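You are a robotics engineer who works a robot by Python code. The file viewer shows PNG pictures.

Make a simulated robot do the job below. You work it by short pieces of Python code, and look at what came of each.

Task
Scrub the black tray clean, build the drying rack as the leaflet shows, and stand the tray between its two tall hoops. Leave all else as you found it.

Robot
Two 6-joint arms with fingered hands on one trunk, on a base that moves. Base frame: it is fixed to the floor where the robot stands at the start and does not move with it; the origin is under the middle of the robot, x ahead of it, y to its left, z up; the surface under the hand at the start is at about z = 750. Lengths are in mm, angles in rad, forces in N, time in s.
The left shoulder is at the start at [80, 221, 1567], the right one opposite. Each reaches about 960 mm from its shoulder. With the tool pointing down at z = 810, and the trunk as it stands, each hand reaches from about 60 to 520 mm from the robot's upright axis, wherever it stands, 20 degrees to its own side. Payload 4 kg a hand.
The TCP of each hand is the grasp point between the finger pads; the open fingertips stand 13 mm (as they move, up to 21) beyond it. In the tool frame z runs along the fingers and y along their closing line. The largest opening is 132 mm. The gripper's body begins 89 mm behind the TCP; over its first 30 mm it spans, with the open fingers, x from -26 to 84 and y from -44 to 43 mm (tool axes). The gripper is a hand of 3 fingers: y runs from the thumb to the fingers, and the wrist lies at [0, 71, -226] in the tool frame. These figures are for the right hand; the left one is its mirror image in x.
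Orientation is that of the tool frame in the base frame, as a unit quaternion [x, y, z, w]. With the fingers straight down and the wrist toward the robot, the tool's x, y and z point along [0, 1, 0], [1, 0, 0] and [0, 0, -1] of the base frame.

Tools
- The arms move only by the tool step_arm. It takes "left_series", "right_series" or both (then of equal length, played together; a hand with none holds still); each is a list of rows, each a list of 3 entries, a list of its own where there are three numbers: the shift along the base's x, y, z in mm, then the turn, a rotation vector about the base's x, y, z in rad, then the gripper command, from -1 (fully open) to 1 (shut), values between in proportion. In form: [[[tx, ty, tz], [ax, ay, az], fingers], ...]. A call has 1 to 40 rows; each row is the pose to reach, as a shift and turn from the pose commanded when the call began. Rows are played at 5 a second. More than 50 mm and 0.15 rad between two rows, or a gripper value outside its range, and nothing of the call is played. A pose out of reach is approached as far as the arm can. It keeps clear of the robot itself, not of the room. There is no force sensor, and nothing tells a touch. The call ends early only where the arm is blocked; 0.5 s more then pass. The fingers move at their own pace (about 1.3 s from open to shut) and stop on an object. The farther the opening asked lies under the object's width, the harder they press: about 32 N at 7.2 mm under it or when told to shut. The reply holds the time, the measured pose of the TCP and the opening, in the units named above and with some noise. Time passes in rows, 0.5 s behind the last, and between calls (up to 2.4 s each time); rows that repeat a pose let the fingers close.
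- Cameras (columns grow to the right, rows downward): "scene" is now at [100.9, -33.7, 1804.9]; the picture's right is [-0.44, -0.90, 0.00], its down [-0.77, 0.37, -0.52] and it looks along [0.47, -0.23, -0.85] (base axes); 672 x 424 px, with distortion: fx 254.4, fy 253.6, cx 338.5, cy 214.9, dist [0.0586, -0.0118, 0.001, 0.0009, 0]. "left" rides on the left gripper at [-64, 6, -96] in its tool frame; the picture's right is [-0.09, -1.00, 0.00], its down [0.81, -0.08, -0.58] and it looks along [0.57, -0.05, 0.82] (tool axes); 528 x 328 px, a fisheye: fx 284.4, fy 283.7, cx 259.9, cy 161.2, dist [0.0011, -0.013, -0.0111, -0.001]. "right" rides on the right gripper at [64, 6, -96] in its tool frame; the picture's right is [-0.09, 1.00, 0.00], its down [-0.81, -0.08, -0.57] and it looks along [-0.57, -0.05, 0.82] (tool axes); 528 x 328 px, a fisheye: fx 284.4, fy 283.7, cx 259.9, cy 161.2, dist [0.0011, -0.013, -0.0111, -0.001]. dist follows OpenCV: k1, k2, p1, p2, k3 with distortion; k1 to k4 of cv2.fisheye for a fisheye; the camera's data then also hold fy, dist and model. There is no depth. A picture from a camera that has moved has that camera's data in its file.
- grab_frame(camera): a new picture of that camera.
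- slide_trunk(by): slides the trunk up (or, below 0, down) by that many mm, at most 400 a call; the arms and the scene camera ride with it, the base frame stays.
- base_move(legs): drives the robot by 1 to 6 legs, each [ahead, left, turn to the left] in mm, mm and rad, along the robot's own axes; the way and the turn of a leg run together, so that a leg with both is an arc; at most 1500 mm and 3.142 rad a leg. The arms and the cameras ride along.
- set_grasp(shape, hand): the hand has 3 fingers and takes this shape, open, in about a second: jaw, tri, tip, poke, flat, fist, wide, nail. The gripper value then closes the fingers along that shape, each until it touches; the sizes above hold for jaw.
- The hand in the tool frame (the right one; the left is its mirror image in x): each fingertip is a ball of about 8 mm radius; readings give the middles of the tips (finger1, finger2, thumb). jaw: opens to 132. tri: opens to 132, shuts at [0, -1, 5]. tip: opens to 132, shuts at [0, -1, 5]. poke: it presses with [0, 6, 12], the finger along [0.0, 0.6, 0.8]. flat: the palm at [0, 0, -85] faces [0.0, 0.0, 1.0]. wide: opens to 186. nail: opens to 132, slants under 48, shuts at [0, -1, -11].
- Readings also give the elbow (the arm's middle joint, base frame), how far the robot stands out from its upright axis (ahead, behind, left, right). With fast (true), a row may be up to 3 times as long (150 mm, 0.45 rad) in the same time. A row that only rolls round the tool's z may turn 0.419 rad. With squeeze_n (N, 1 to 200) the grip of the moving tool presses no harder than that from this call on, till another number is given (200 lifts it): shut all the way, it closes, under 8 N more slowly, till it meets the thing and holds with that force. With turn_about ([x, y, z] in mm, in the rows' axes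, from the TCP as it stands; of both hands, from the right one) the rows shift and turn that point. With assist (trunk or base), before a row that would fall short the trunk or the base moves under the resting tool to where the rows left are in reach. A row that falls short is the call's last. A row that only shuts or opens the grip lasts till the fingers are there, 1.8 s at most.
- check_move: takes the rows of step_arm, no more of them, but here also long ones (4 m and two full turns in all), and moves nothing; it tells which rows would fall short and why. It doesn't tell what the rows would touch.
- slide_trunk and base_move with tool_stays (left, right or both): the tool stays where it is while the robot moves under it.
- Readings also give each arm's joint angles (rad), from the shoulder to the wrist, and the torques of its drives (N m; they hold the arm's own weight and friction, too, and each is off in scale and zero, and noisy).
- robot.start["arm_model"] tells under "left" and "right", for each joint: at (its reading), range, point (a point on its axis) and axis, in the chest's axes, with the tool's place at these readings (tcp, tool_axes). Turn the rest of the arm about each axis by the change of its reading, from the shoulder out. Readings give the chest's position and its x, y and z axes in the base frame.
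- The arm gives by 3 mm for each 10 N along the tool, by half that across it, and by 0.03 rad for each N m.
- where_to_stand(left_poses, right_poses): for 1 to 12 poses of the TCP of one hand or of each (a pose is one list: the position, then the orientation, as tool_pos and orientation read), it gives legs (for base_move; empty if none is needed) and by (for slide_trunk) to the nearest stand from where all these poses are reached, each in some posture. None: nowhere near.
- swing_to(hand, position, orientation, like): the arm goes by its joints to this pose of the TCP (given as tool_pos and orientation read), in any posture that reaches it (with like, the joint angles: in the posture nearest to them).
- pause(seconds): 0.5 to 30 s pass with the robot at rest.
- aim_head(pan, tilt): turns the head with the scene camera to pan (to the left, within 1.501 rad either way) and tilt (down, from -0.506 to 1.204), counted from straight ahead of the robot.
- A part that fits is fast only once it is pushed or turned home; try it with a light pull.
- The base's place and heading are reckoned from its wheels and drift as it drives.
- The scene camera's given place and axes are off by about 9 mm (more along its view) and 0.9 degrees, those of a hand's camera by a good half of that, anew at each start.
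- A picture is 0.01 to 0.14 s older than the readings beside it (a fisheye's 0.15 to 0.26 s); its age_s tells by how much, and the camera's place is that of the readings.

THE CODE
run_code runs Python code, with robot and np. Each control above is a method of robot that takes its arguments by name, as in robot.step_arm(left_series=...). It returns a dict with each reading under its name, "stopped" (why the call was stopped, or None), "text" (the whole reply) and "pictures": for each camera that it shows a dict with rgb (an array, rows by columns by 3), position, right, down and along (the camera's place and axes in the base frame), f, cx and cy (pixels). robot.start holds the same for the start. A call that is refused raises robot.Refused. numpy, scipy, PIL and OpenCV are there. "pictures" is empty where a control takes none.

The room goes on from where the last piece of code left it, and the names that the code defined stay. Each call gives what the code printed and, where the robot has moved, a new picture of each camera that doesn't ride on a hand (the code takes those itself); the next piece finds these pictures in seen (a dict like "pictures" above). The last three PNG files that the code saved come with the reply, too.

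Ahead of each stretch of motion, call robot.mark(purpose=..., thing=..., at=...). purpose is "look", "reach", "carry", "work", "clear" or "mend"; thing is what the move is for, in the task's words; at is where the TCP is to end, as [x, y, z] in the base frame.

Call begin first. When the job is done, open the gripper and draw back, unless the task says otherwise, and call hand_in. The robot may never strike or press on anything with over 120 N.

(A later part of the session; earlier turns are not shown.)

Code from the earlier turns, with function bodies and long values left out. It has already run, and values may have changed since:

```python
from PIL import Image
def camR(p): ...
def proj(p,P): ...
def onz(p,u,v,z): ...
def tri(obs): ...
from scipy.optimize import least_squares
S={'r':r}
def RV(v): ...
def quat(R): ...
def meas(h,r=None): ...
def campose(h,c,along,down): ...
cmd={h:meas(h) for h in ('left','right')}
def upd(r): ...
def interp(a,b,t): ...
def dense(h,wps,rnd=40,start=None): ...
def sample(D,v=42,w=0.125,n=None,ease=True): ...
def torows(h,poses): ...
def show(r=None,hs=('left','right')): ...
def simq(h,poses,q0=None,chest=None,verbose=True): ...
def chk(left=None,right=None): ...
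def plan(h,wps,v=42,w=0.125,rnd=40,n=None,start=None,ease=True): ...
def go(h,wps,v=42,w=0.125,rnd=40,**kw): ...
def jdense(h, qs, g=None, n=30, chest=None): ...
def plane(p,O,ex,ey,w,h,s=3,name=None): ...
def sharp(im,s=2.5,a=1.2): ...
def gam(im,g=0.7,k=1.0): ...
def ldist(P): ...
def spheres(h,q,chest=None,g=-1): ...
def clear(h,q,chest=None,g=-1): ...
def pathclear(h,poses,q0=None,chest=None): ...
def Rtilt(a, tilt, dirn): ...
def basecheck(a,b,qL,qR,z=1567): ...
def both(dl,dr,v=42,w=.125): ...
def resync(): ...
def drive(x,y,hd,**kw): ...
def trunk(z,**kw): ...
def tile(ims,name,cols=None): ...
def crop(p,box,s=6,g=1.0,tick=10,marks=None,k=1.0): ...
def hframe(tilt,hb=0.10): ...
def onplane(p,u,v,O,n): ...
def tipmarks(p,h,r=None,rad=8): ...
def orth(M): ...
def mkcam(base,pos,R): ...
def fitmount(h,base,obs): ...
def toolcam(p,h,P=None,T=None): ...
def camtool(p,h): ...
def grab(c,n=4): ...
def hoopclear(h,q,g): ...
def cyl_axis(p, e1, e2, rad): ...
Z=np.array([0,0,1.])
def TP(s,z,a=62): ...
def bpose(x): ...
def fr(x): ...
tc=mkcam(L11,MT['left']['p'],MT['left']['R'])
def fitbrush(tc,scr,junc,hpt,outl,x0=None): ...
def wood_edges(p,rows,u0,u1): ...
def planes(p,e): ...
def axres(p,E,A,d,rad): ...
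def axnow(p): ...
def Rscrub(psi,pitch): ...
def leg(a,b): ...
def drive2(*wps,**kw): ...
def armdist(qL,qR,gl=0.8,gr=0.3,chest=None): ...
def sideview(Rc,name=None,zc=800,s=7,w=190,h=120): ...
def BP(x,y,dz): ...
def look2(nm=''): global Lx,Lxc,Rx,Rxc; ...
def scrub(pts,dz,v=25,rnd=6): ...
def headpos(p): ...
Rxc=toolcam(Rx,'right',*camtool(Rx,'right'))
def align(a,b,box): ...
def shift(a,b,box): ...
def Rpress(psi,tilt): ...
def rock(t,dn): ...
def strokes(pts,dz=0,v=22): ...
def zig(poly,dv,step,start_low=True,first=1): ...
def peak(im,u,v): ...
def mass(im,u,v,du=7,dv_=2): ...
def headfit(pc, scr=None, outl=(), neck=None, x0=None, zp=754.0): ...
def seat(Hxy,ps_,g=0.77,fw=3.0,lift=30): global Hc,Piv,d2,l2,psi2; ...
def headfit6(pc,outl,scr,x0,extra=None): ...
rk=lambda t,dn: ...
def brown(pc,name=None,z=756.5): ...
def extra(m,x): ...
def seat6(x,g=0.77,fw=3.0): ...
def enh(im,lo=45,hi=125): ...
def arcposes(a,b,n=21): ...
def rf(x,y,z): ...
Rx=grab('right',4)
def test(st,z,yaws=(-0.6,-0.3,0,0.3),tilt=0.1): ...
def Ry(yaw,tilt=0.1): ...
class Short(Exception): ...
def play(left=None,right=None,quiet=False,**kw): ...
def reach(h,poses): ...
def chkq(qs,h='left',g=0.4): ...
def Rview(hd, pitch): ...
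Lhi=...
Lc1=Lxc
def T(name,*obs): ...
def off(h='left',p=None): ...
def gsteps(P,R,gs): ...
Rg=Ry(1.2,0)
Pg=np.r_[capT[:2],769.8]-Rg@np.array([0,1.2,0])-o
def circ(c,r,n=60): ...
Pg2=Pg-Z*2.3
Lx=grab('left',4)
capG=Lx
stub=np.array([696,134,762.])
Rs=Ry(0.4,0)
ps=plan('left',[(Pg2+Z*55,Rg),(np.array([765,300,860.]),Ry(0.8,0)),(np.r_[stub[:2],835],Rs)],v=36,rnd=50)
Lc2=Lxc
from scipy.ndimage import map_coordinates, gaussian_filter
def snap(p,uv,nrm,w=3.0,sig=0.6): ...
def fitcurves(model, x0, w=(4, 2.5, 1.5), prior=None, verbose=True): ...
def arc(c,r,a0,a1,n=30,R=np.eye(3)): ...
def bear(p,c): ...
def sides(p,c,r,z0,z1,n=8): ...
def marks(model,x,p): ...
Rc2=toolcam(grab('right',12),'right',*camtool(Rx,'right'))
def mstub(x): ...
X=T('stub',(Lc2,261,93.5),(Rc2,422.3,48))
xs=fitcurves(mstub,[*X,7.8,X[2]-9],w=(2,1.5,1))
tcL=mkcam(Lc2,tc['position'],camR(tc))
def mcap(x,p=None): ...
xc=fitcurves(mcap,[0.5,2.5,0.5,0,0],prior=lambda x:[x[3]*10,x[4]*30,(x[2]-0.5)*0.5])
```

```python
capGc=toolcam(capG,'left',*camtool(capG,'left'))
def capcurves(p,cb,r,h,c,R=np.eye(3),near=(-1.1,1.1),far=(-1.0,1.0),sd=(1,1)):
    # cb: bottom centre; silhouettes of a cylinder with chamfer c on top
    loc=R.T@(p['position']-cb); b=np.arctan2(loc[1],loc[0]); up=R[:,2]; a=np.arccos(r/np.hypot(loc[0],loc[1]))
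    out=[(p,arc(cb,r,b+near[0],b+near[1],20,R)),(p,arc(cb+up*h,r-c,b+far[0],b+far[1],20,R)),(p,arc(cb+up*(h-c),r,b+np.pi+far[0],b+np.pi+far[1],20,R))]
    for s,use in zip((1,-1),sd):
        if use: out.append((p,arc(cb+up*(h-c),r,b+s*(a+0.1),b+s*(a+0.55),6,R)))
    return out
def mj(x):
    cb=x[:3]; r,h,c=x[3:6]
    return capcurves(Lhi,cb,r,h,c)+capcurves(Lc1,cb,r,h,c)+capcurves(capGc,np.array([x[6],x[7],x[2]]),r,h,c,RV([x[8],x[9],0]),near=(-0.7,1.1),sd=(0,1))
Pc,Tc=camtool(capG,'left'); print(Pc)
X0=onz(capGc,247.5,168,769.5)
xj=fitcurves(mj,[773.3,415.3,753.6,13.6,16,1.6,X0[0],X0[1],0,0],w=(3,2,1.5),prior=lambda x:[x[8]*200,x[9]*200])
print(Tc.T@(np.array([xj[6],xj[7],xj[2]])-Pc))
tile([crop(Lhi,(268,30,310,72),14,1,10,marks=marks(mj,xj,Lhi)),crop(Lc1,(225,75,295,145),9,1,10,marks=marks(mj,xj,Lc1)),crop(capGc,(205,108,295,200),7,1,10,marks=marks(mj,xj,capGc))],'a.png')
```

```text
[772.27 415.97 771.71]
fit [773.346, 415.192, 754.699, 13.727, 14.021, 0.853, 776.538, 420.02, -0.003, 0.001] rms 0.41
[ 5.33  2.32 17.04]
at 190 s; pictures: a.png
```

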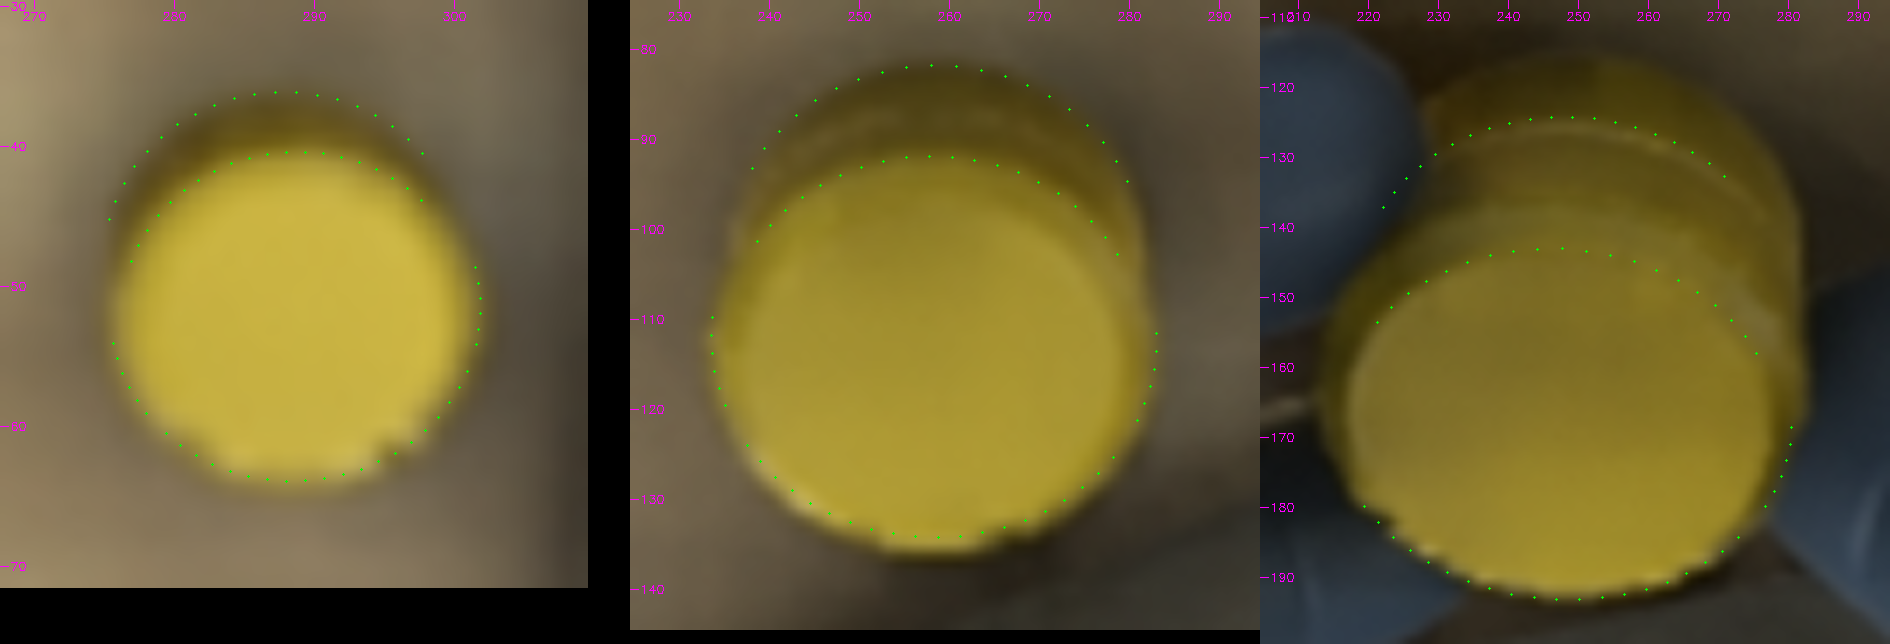

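```python
def capcurves(p,cb,r,H,R=np.eye(3),near=(-1.1,1.1),far=(-1.0,1.0),sd=(1,1)):
    loc=R.T@(p['position']-cb); b=np.arctan2(loc[1],loc[0]); up=R[:,2]; a=np.arccos(r/np.hypot(loc[0],loc[1]))
    out=[(p,arc(cb,r,b+near[0],b+near[1],20,R)),(p,arc(cb+up*H,r,b+np.pi+far[0],b+np.pi+far[1],20,R))]
    for s,use in zip((1,-1),sd):
        if use: out.append((p,arc(cb+up*H,r,b+s*(a+0.05),b+s*(a+0.45),10,R)))
    return out
def mj(x):
    cb=x[:3]; r,H=x[3:5]
    return capcurves(Lhi,cb,r,H)+capcurves(Lc1,cb,r,H)+capcurves(capGc,np.array([x[5],x[6],x[7]]),r,H,near=(-1.1,0.5))
X0=Pc+Tc@np.array([0.5,2.5,16])
xj=fitcurves(mj,[773.3,415.3,753.6,13.75,15.5,*X0],w=(3,2,1.5))
print(Tc.T@(xj[5:8]-Pc))
Rt=np.diag([1,-1,-1.])
def mcap(x): return capcurves(tcL,x[:3],xj[3],xj[4],RV([x[3],x[4],0])@Rt,near=(-1.1,0.5),sd=(1,0))
xc=fitcurves(mcap,[0,2.5,16,0,0],w=(3,2,1.5),prior=lambda x:[x[3]*30,x[4]*100])
tile([crop(Lc1,(225,75,295,145),9,1,10,marks=marks(mj,xj,Lc1)),crop(capGc,(205,108,295,200),7,1,10,marks=marks(mj,xj,capGc)),crop(Lc2,(205,108,295,200),7,1,10,marks=marks(mcap,xc,tcL))],'a.png')
```

```text
fit [773.214, 414.973, 753.311, 13.252, 17.349, 774.246, 414.112, 757.829] rms 0.27
[-1.01  2.38 13.91]
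fit [-0.834, 2.142, 15.065, 0.052, -0.0] rms 0.31
at 190 s; pictures: a.png
```

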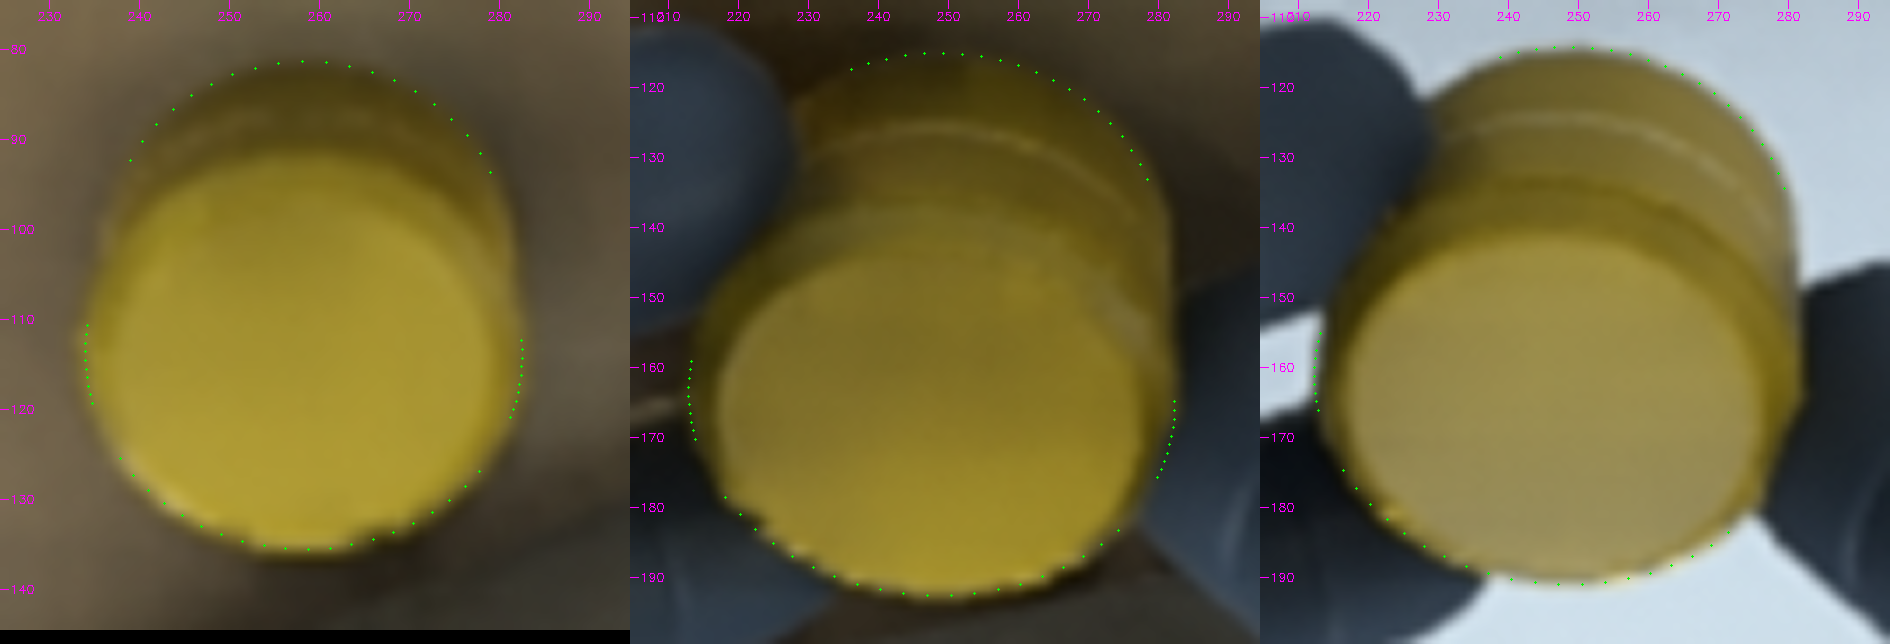

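```python
Pc2,Tc2=camtool(Lx,'left'); capb=np.array([-0.8,2.2,15.]); stubT=xs[:3].copy()
dP=stubT+Z*3-(Pc2+Tc2@capb); print(dP)
P1=cmd['left'][0]+dP-np.array([0,0,1.5])
robot.mark(purpose='carry',thing='yellow cap to the drain stub',at=P1.round().tolist())
go('left',[(P1+Z*25,None),(P1,None)],v=18,rnd=8); look2()
Pc,Tc=camtool(Lx,'left'); print('cap bottom - stub',Pc+Tc@capb-stubT)
```

```text
[ -3.1    3.58 -51.36]
left t 191.4 pos [692.6 138.8 779.2] err [-0.3   1.22 -2.94] rot [0.002, -0.008, -0.001] gap 24.9 q [-0.48 -0.15  0.    1.23 -0.28 -1.72 -0.37] tq [-0.53  3.49  0.55  3.72 -0.16 -0.33 -0.03]
cam-derived minus cmd [ 0.76  1.85 -2.22] [-1.84  0.6   1.7 ] [[-12.3, 19.3, 3.3], [11.8, 14.0, 2.7], [-0.5, -15.4, 0.2]]
cap bottom - stub [-0.34  0.93  2.01]
at 191 s; pictures: scene, a.png
```

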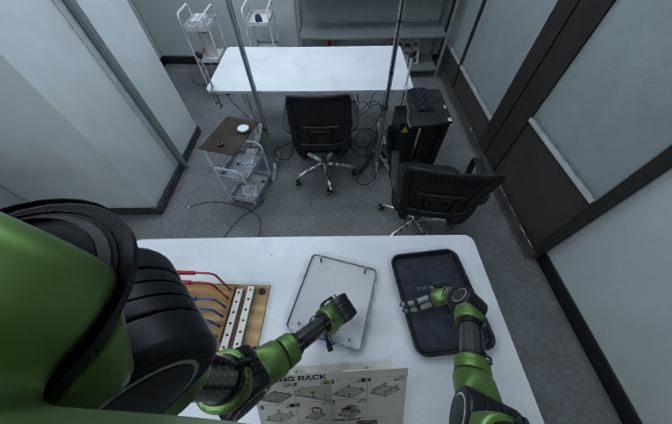

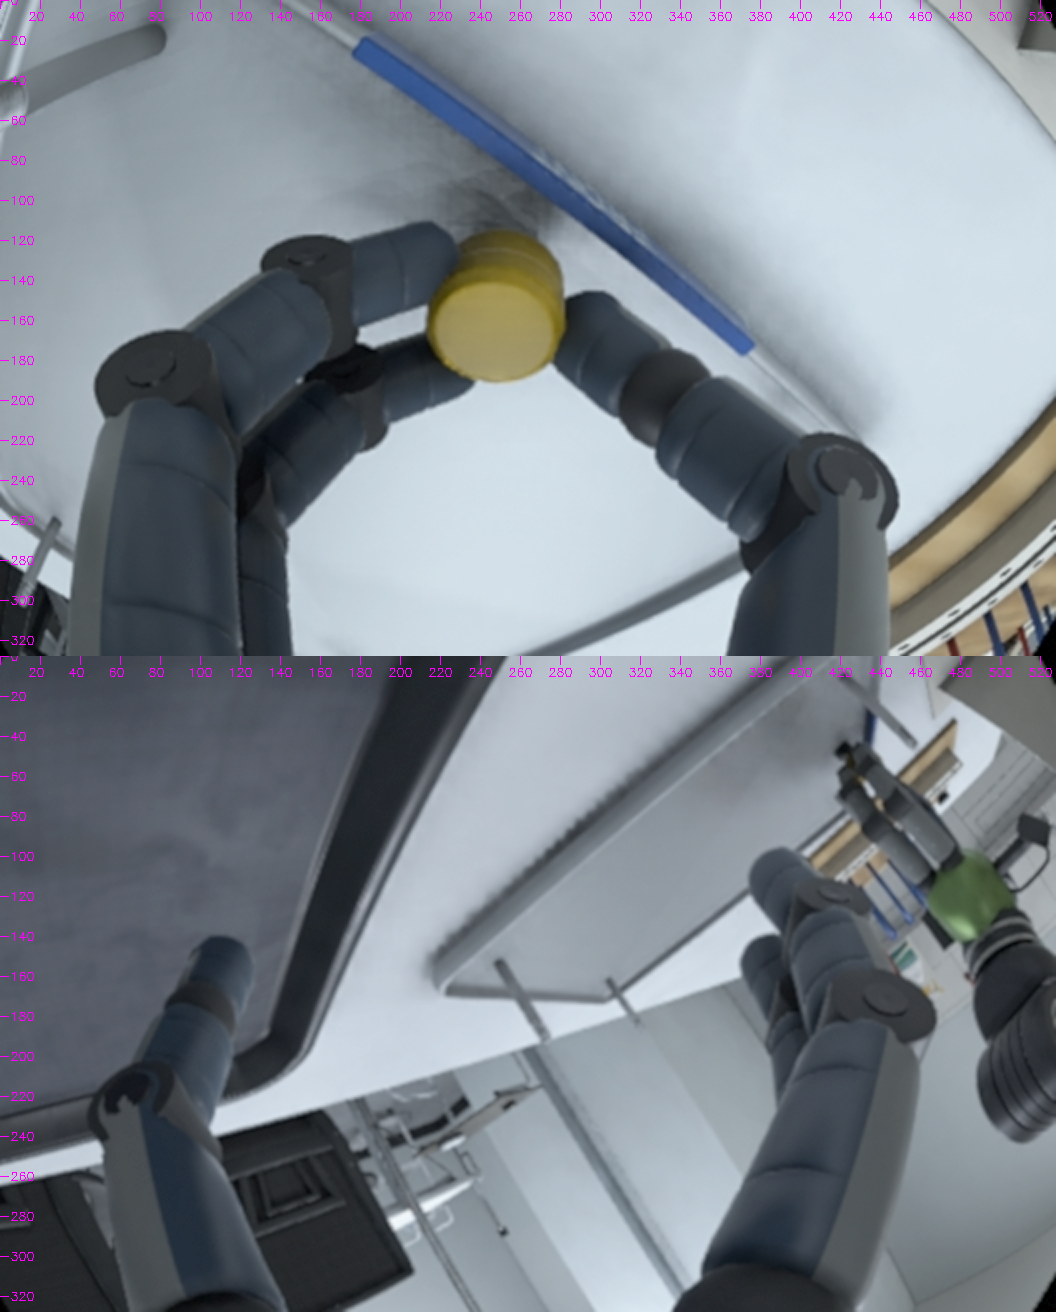

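```python
Lc3=Lxc; Rc3=toolcam(grab('right',12),'right',*camtool(Rx,'right'))
tile([crop(Lc2,(335,100,375,135),12,1,10),crop(Lc3,(355,155,395,190),12,1,10),crop(Lc3,(165,5,205,40),12,1,10),crop(Rc3,(405,30,445,70),12,.7,10,marks=marks(mstub,xs,Rc2)+list(proj(Rc3,circ(Pc+Tc@capb,13.3,24))))],'a.png',2)
```

```text
at 191 s; pictures: a.png
```

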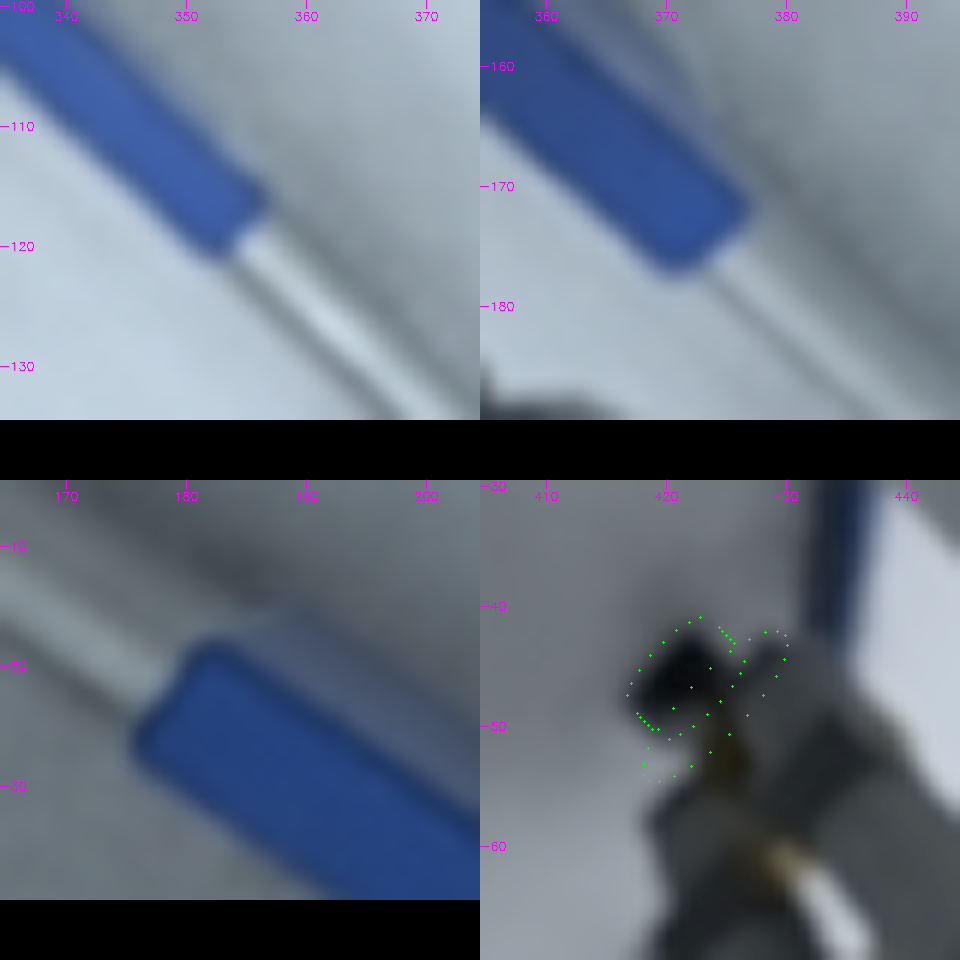

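```python
B1=T('blue left',(Lc2,355,119),(Lc3,374.3,175))
for z in (B1[2]-2,B1[2],B1[2]+2):
    a=onz(Lc3,374.3,175,z); b=onz(Lc3,178.5,22.3,z); d=(a-b)/np.linalg.norm(a-b); m=(a+b)/2; fwd=np.array([d[1],-d[0],0])
    a2=onz(Lc2,355,119,z)
    print(z,np.linalg.norm(a-b),np.arctan2(fwd[1],fwd[0]),'cap lateral',(Pc+Tc@capb-m)@d,'fwd',(Pc+Tc@capb-m)@fwd,'| stub fwd',(stubT-a2)@fwd,'lat',(stubT-a2)@d+np.linalg.norm(a-b)/2)
print(proj(Rc3,circ(Pc+Tc@capb,0,1)),tipmarks(Rc3,'left')[0::41])
```

```text
blue left [675.9  189.86 776.84] [[-0.0, 0.0], [0.0, -0.0]]
774.835521574977 101.67802416105722 -0.19171271227423164 cap lateral 0.6688236888242007 fwd 27.11123011384697 | stub fwd 27.911866139616578 lat 0.405260779629657
776.835521574977 99.54696065673058 -0.19171271227423095 cap lateral 1.4327611630674504 fwd 27.653445367800195 | stub fwd 28.20213371437752 lat 0.5695287153567676
778.835521574977 97.41589715240397 -0.1917127122742325 cap lateral 2.196698637310735 fwd 28.19566062175343 | stub fwd 28.492401289138478 lat 0.7337966510838783
[[424.15  48.43]] [array([430.52,  47.09]), array([422.25,  59.3 ]), array([434.68,  55.04])]
at 191 s; pictures: none, as the robot has not moved
```

```python
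P2=P1+np.array([0.35,-0.9,0]); R2=cmd['left'][1]
def spin(P,R,a,loc): A=RV([0,0,a]); c=P+R@loc; return c-A@R@loc,A@R
ps=[(P2-Z*1.5,R2,0.75),(P2-Z*4,R2,0.75),(P2-Z*6.5,R2,0.75)]
for a,dz in ((-0.12,8.5),(-0.24,10.5)):
    p,R=spin(P2,R2,a,capb); ps.append((p-Z*dz,R,0.75))
pathclear('left',ps)
robot.mark(purpose='work',thing='yellow cap onto the drain stub',at=ps[-1][0].round().tolist())
play(left=ps); look2(); Pc,Tc=camtool(Lx,'left'); print('cap bottom - stub',Pc+Tc@capb-stubT)
tile([crop(Lc3,(190,100,320,200),6,1,10),crop(Lx,(190,100,320,200),6,1,10),crop(Rc3,(400,25,450,75),12,.7,10),crop(Rx,(400,25,450,75),12,.7,10)],'b.png',2)
```

```text
left rows 5 worst err 0.0 max jump 0.07 end [-0.53 -0.14  0.    1.18 -0.38 -1.64 -0.53] min [-0.53 -0.14  0.    1.18 -0.38 -1.72 -0.53] max [-0.47 -0.13  0.    1.21 -0.28 -1.64 -0.38]
  clear {'leaf': 39, 'red': 350, 'blue': 341}
left t 193.0 pos [694.4 136.7 773.4] err [0.59 0.06 1.76] rot [0.002, -0.002, 0.004] gap 23.8 q [-0.53 -0.15  0.    1.2  -0.38 -1.64 -0.52] tq [-0.53  2.07  0.54  2.17 -0.08  0.28 -0.07]
cam-derived minus cmd [2.22 0.32 1.01] [-2.14 -0.43  1.44] [[-11.9, 18.8, 2.7], [11.8, 8.6, 0.7], [-0.5, -15.4, 0.2]]
cap bottom - stub [ 1.46 -1.5  -5.26]
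at 193 s; pictures: scene, a.png, b.png
```

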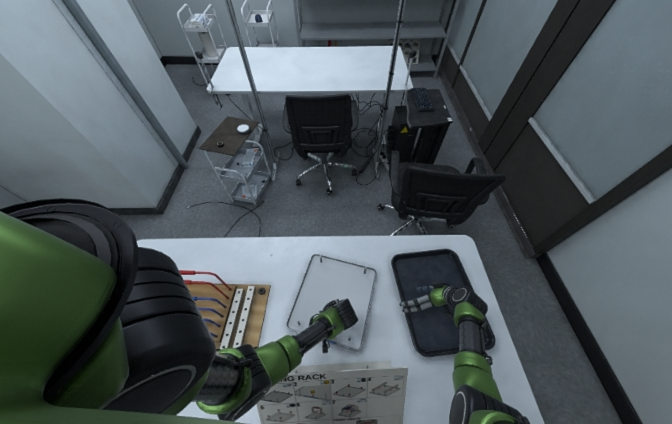

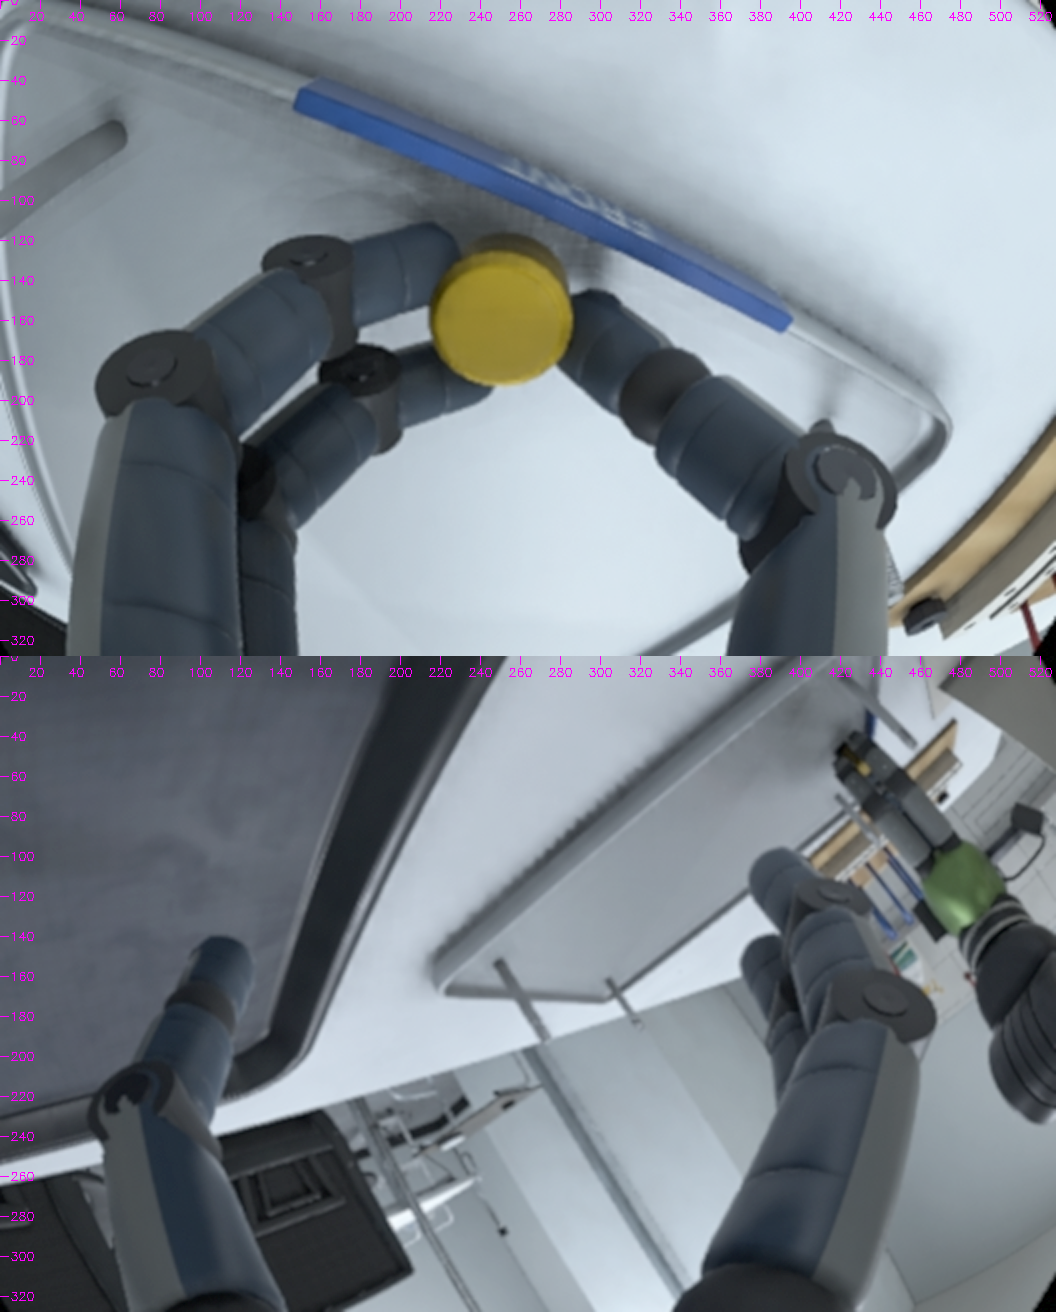

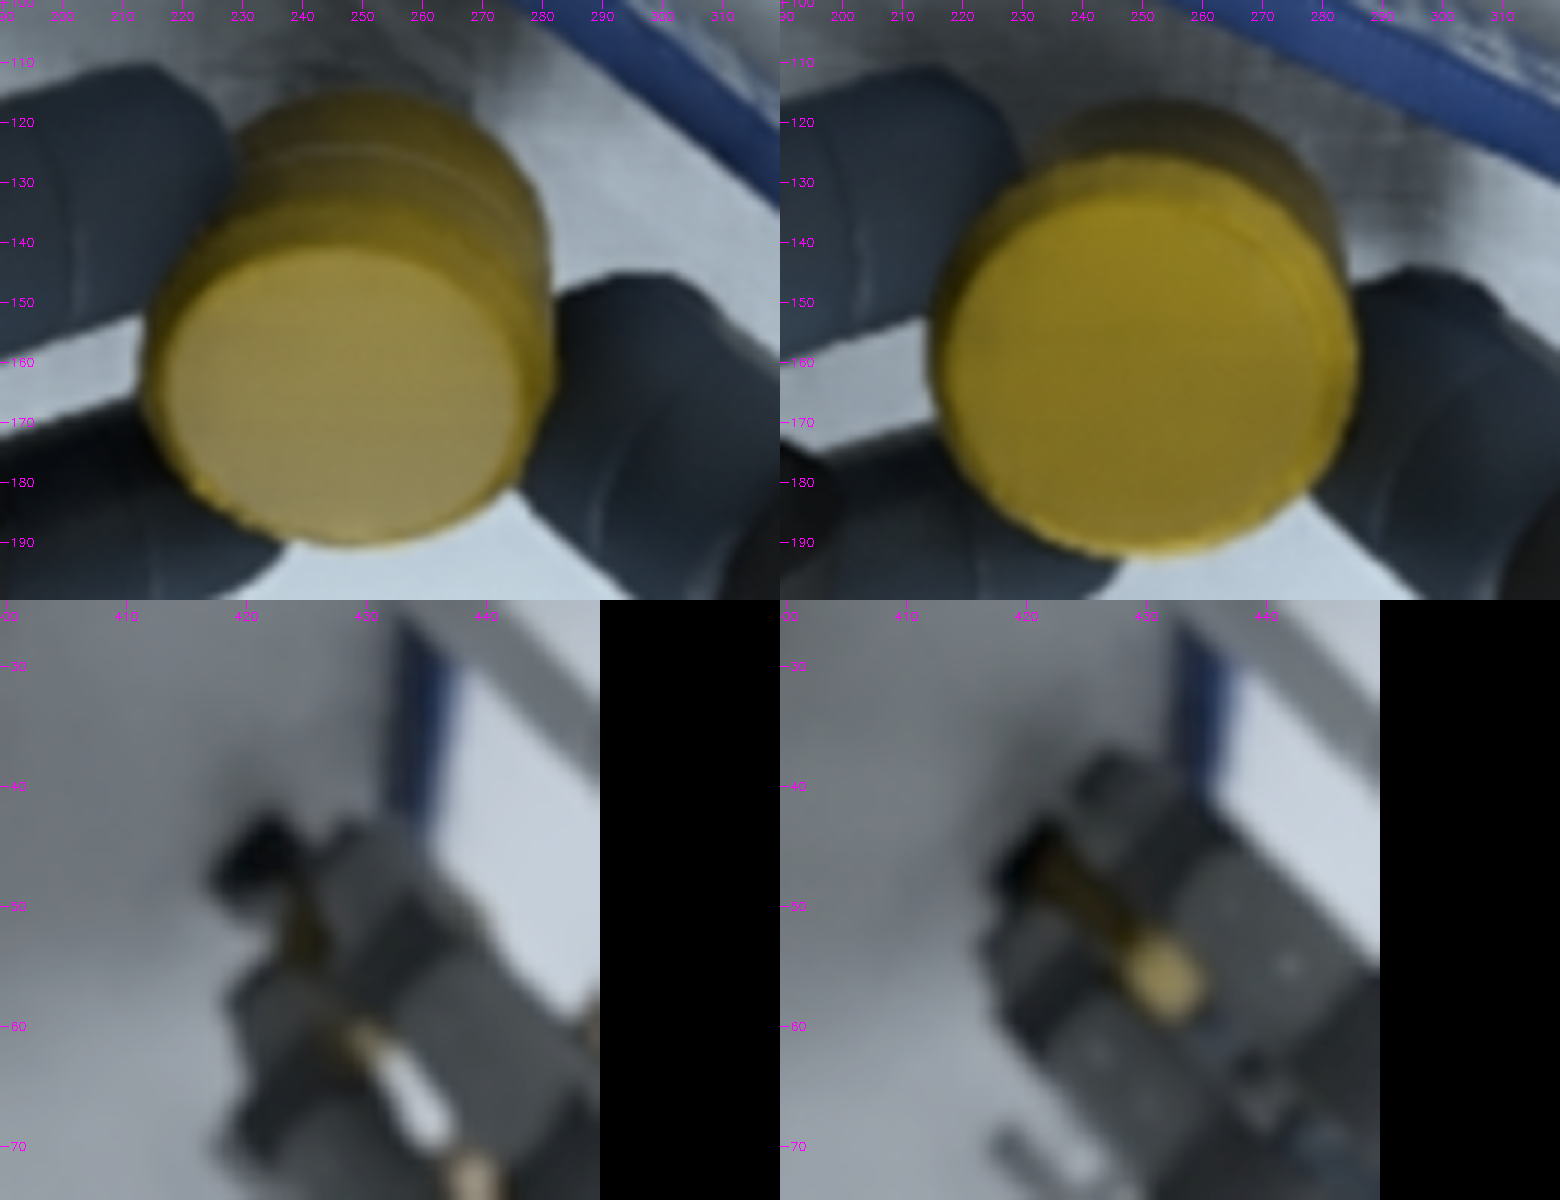

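```python
Lc4=Lxc; tc4=mkcam(Lx,tc['position'],camR(tc))
def mcap2(x,p=None):
    p=p or tc4; R=RV([x[3],x[4],0])@Rt; cb=x[:3]; r,H=xj[3],xj[4]; up=R[:,2]
    loc=R.T@(p['position']-cb); b=np.arctan2(loc[1],loc[0])
    return [(p,arc(cb,r,b-0.9,b+0.5,20,R)),(p,arc(cb+up*H,r,b+1.2,b+2*np.pi-1.2,40,R)),(p,arc(cb+up*(H+1.2),11.6,b-1.5,b+1.5,20,R))]
x4=fitcurves(mcap2,[1.5,1,13,0,0.3],w=(4,2.5,1.5))
x3=fitcurves(lambda x:mcap2(x,tcL),[*xc],w=(2.5,1.5))
print('cap bottom world',Pc+Tc@x4[:3],'stub',stubT,'stub in tool',Tc.T@(stubT-Pc))
Rc4=toolcam(grab('right',12),'right',*camtool(Rx,'right'))
for z in (776.8,):
    a=onz(Lc4,394.5,162,z); b=onz(Lc4,148.5,49,z); d=(a-b)/np.linalg.norm(a-b); m=(a+b)/2; fwd=np.array([d[1],-d[0],0]); print(np.linalg.norm(a-b),a,np.arctan2(fwd[1],fwd[0]),(Pc+Tc@x4[:3]-m)@d,(Pc+Tc@x4[:3]-m)@fwd)
tile([crop(Lc4,(190,100,320,200),6,1,10,marks=marks(mcap2,x4,tc4)),crop(Lc2,(190,100,320,200),6,1,10,marks=marks(lambda x:mcap2(x,tcL),x3,tcL))],'a.png')
```

```text
fit [-1.026, 1.125, 11.49, 0.051, 0.227] rms 0.28
fit [-0.833, 2.294, 15.206, 0.042, -0.012] rms 0.29
cap bottom world [695.24 135.71 761.16] stub [694.19 136.19 762.91] stub in tool [-1.98  0.47  9.74]
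99.72401686228278 [677.88 190.6  776.8 ] -0.19987117260677026 -0.49210304617843864 27.907880286676175
at 193 s; pictures: a.png
```

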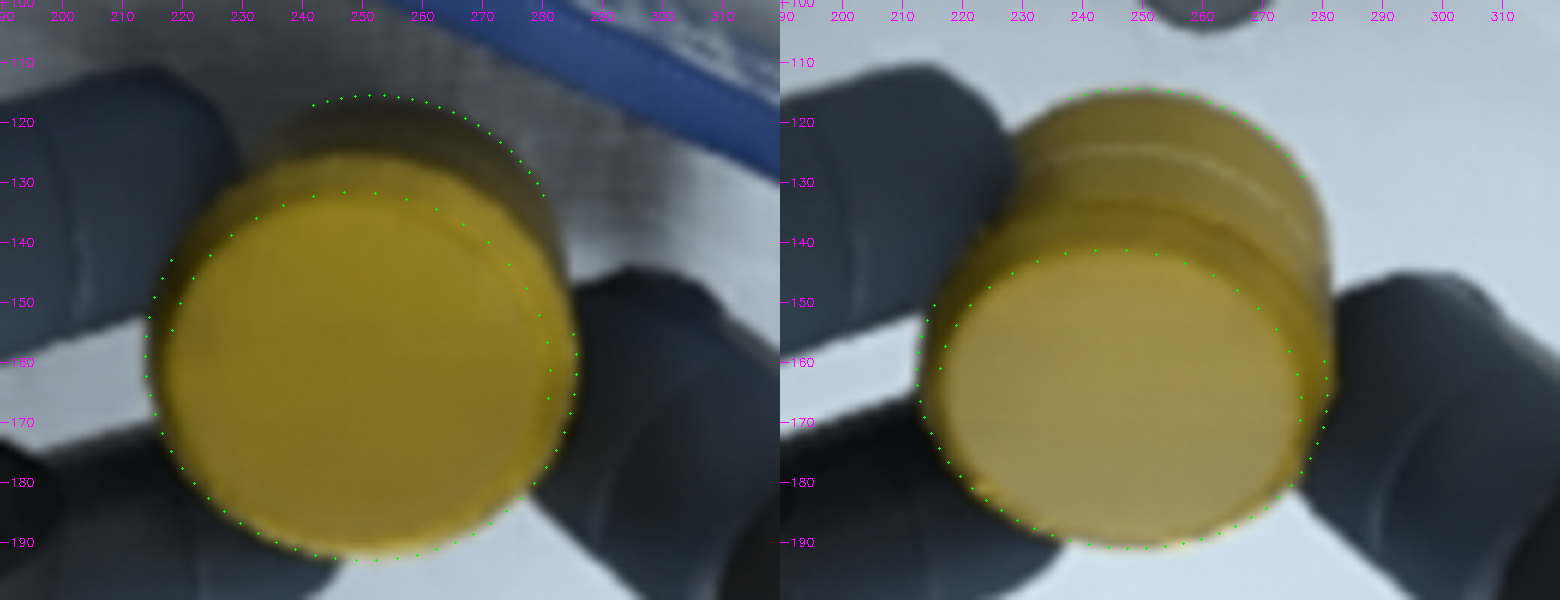

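```python
P3,R3=cmd['left']; P3=P3+np.array([1.2,0.6,0.5])
robot.mark(purpose='work',thing='yellow cap onto the drain stub',at=(P3+Z*14).round().tolist())
ps=[(P3,R3,0.75),(P3,R3,0.68),(P3+Z*1.5,R3,0.6),(P3+Z*4,R3,0.53),(P3+Z*14,R3,0.53),(P3+Z*22,R3,0.6)]
play(left=ps); look2()
tile([crop(Lx,(190,80,320,180),6,1,10),crop(Rx,(400,25,450,75),12,.7,10)],'b.png',2)
```

```text
left t 194.9 pos [693.1 139.4 793.4] err [-1.91  2.16 -0.74] rot [0.002, -0.004, 0.002] gap 26.9 q [-0.53 -0.19  0.    1.31 -0.39 -1.7  -0.55] tq [-0.37  2.52  0.61  4.26 -0.32 -0.42 -0.06]
cam-derived minus cmd [0.61 2.91 0.26] [-2.25 -0.13  1.6 ] [[-11.8, 21.0, 4.2], [12.2, 10.8, 2.2], [-0.1, -17.3, 1.2]]
at 195 s; pictures: scene, a.png, b.png
```

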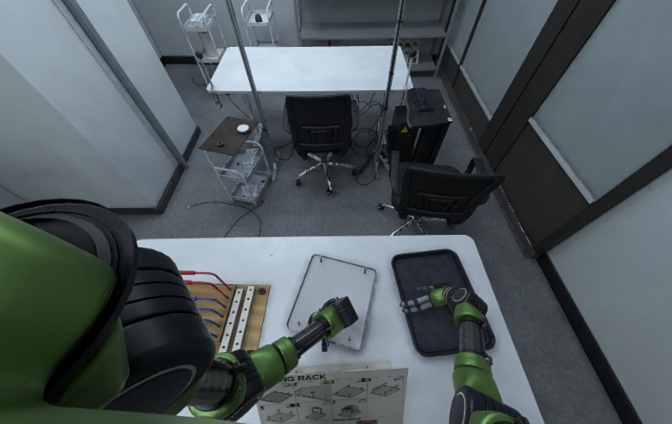

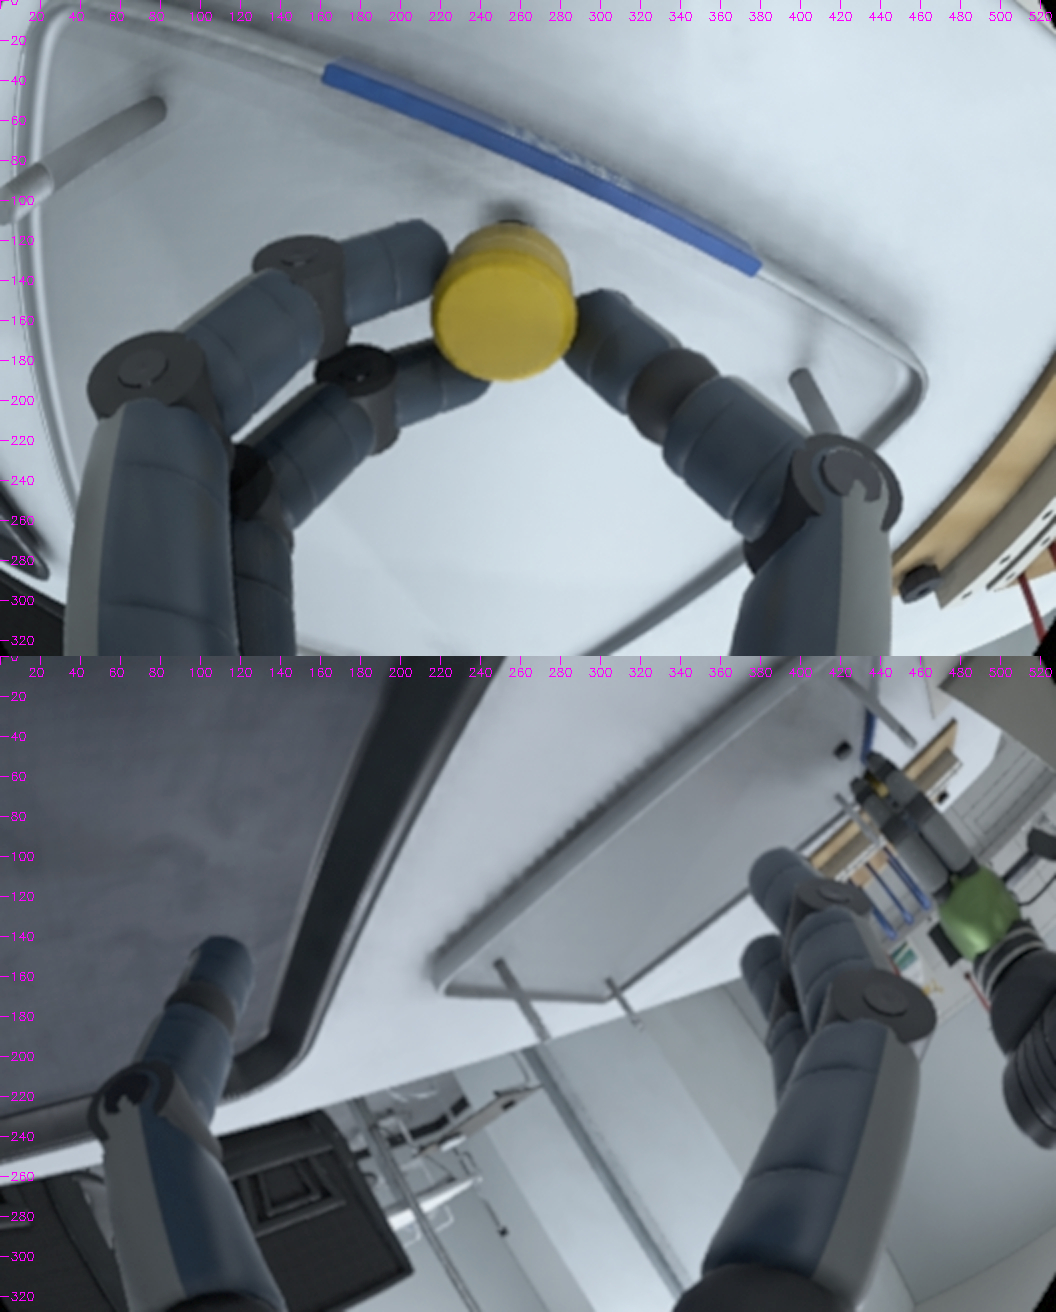

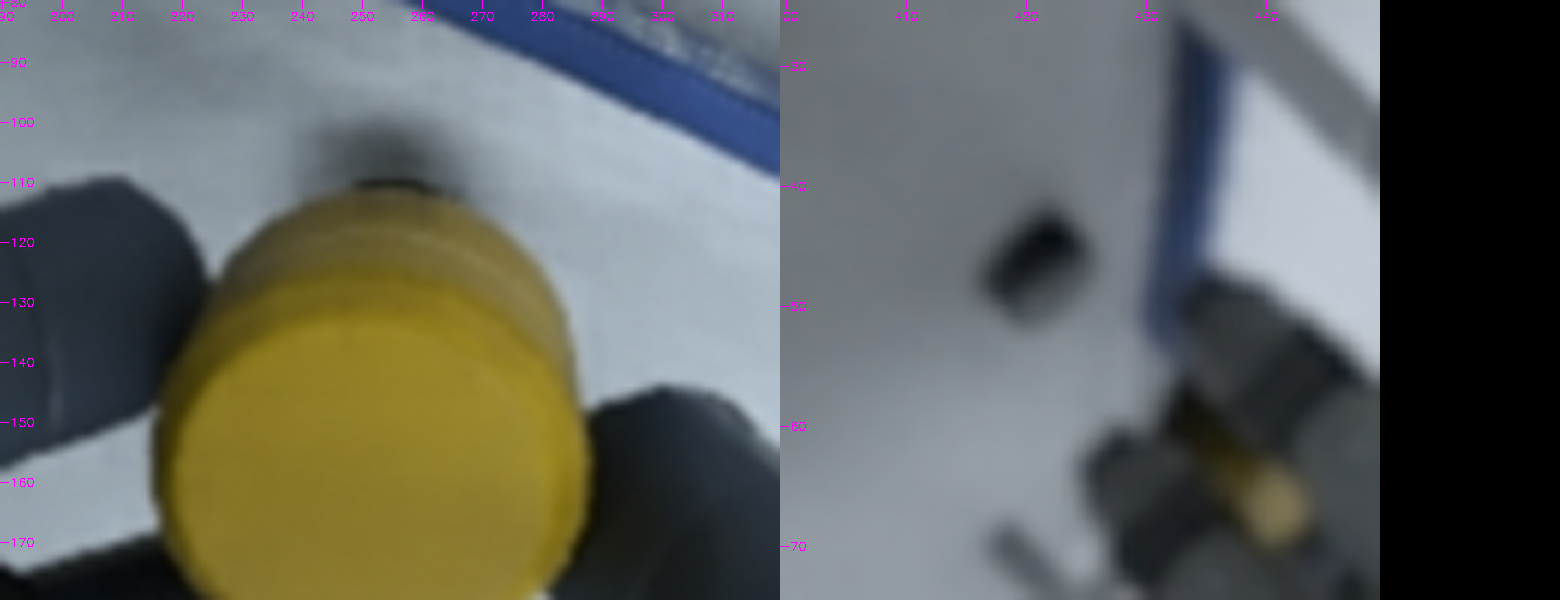

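```python
Lc5=Lxc; tc5=mkcam(Lx,tc['position'],camR(tc)); Pc,Tc=camtool(Lx,'left')
x5=fitcurves(lambda x:mcap2(x,tc5),[-2,0,12,0,0.15],w=(4,2.5,1.5))
print('cap bottom world',Pc+Tc@x5[:3],'stub',stubT)
Image.fromarray(crop(Lc5,(190,90,320,200),8,1,10,marks=marks(lambda x:mcap2(x,tc5),x5,tc5)+list(proj(Lc5,arc([*stubT[:2],xs[4]],7.9,2,4.5,14)))+list(proj(Lc5,arc([*stubT[:2],754.5],7.9,2,4.5,14))))).save('a.png')
tile([crop(Lc5,(150,20,190,55),12,1,10),crop(Lc5,(360,115,400,150),12,1,10),crop(Lc5,(0,30,100,125),5,1,10),crop(Lc5,(380,170,430,225),8,1,10)],'b.png',2)
```

```text
fit [-3.973, 1.251, 11.081, 0.015, 0.109] rms 0.4
cap bottom world [691.93 138.32 783.31] stub [694.19 136.19 762.91]
at 195 s; pictures: a.png, b.png
```

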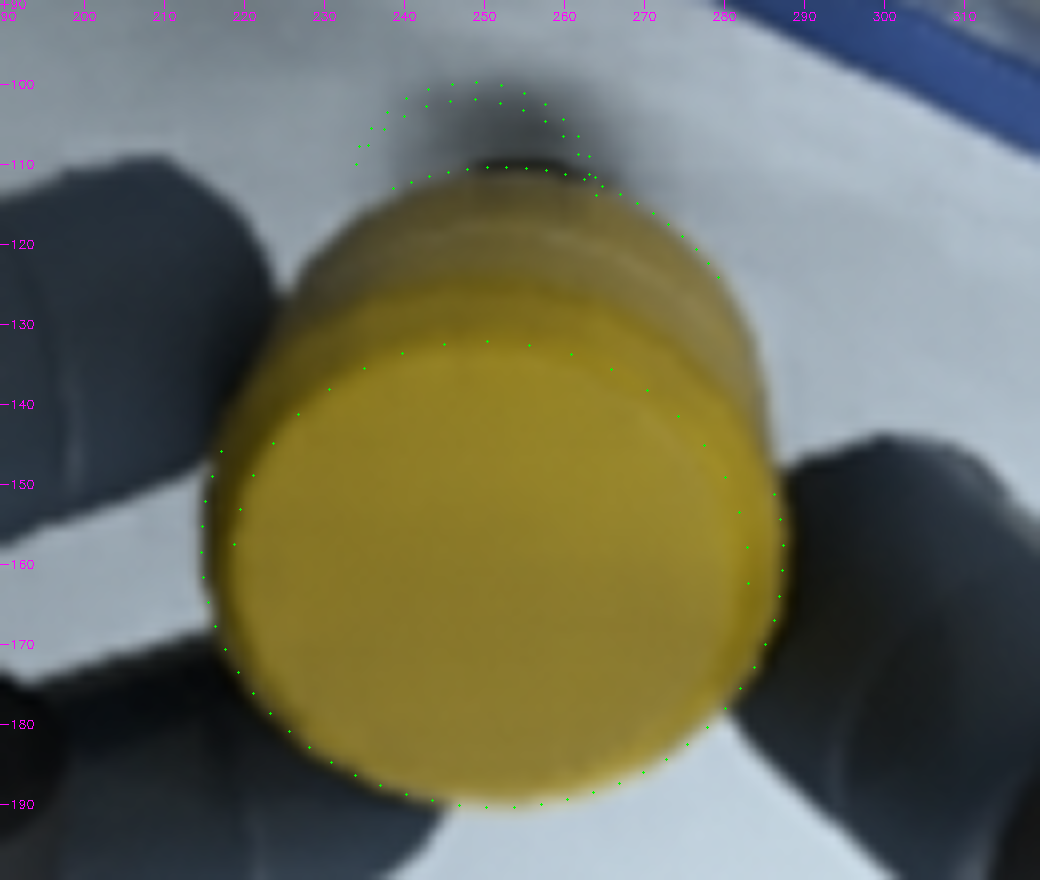

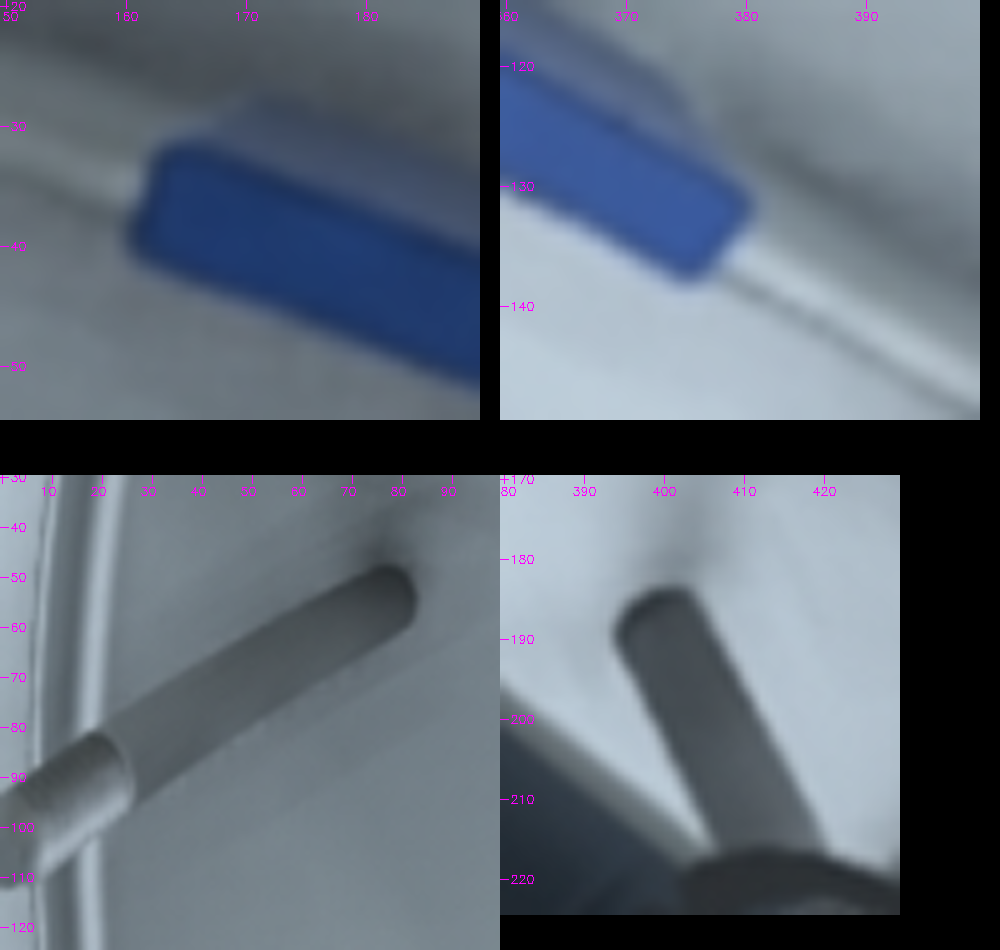

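```python
Rc5=toolcam(grab('right',12),'right',*camtool(Rx,'right'))
for nm,p,(l,r) in (('3',Lc3,((374.3,175),(178.5,22.3))),('4',Lc4,((394.5,162),(148.5,49))),('5',Lc5,((378.3,135),(161,35.8)))):
    a=onz(p,*l,776.8); b=onz(p,*r,776.8); print(nm,a,b,np.linalg.norm(a-b),p['position'])
for box in ((235,140,290,195),(295,152,325,190),(408,0,425,18),(468,25,486,60),(120,170,170,215),(440,28,462,50)):
    print(box,shift(Rc2['rgb'],Rc3['rgb'],box),shift(Rc2['rgb'],Rc4['rgb'],box),shift(Rc2['rgb'],Rc5['rgb'],box))
print(shift(Rc2['rgb'],Rc5['rgb'],(412,38,428,55)))
print('stub near edge',onz(Lc2,261,77.7,755),onz(Lc5,254.5,109.3,755),tri([(Lc2,261,77.7),(Lc5,254.5,109.3)]))
```

```text
3 [675.93 189.87 776.8 ] [656.95  92.11 776.8 ] 99.58481002275545 [634.76 110.78 870.26]
4 [677.88 190.6  776.8 ] [658.08  92.86 776.8 ] 99.72401686228278 [632.17 122.86 863.06]
5 [677.55 194.51 776.8 ] [657.87  93.13 776.8 ] 103.27452648181365 [631.87 125.97 884.87]
(235, 140, 290, 195) [-0.06  0.02] [-0.2 -0. ] [-0.31 -0.  ]
(295, 152, 325, 190) [-0.05  0.  ] [-0.23 -0.01] [-0.26 -0.02]
(408, 0, 425, 18) [-0.04  0.04] [-0.07 -0.  ] [-0.02 -0.06]
(468, 25, 486, 60) [0.   0.02] [-0.05  0.07] [-0.14 -0.04]
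(120, 170, 170, 215) [-0.07  0.03] [-0.14  0.02] [-0.31  0.03]
(440, 28, 462, 50) [ 0.02 -0.01] [ 0.01 -0.04] [-0.16 -0.06]
[-0.45  0.03]
stub near edge [687.72 132.98 755.  ] [690.6  138.39 755.  ] (array([688.86, 135.62, 755.65]), [[2.9, 3.8], [-4.6, -3.8]])
at 195 s; pictures: none, as the robot has not moved
```

```python
look2(); Lc6=Lxc
print(Lc6['position'],Lc5['position'],Lx.get('age_s'))
tile([crop(Lc5,(150,20,400,200),4,1,10),crop(Lc6,(150,20,400,200),4,1,10)],'a.png')
print(shift(Lc5['rgb'],Lc6['rgb'],(360,115,400,150)),shift(Lc5['rgb'],Lc6['rgb'],(150,20,190,55)))
```

```text
cam-derived minus cmd [0.61 2.91 0.26] [-2.25 -0.13  1.6 ] [[-11.8, 21.0, 4.2], [12.2, 10.8, 2.2], [-0.1, -17.3, 1.2]]
[631.87 125.97 884.87] [631.87 125.97 884.87] 0.199
[-0.01 -0.  ] [0.03 0.01]
at 195 s; pictures: a.png
```

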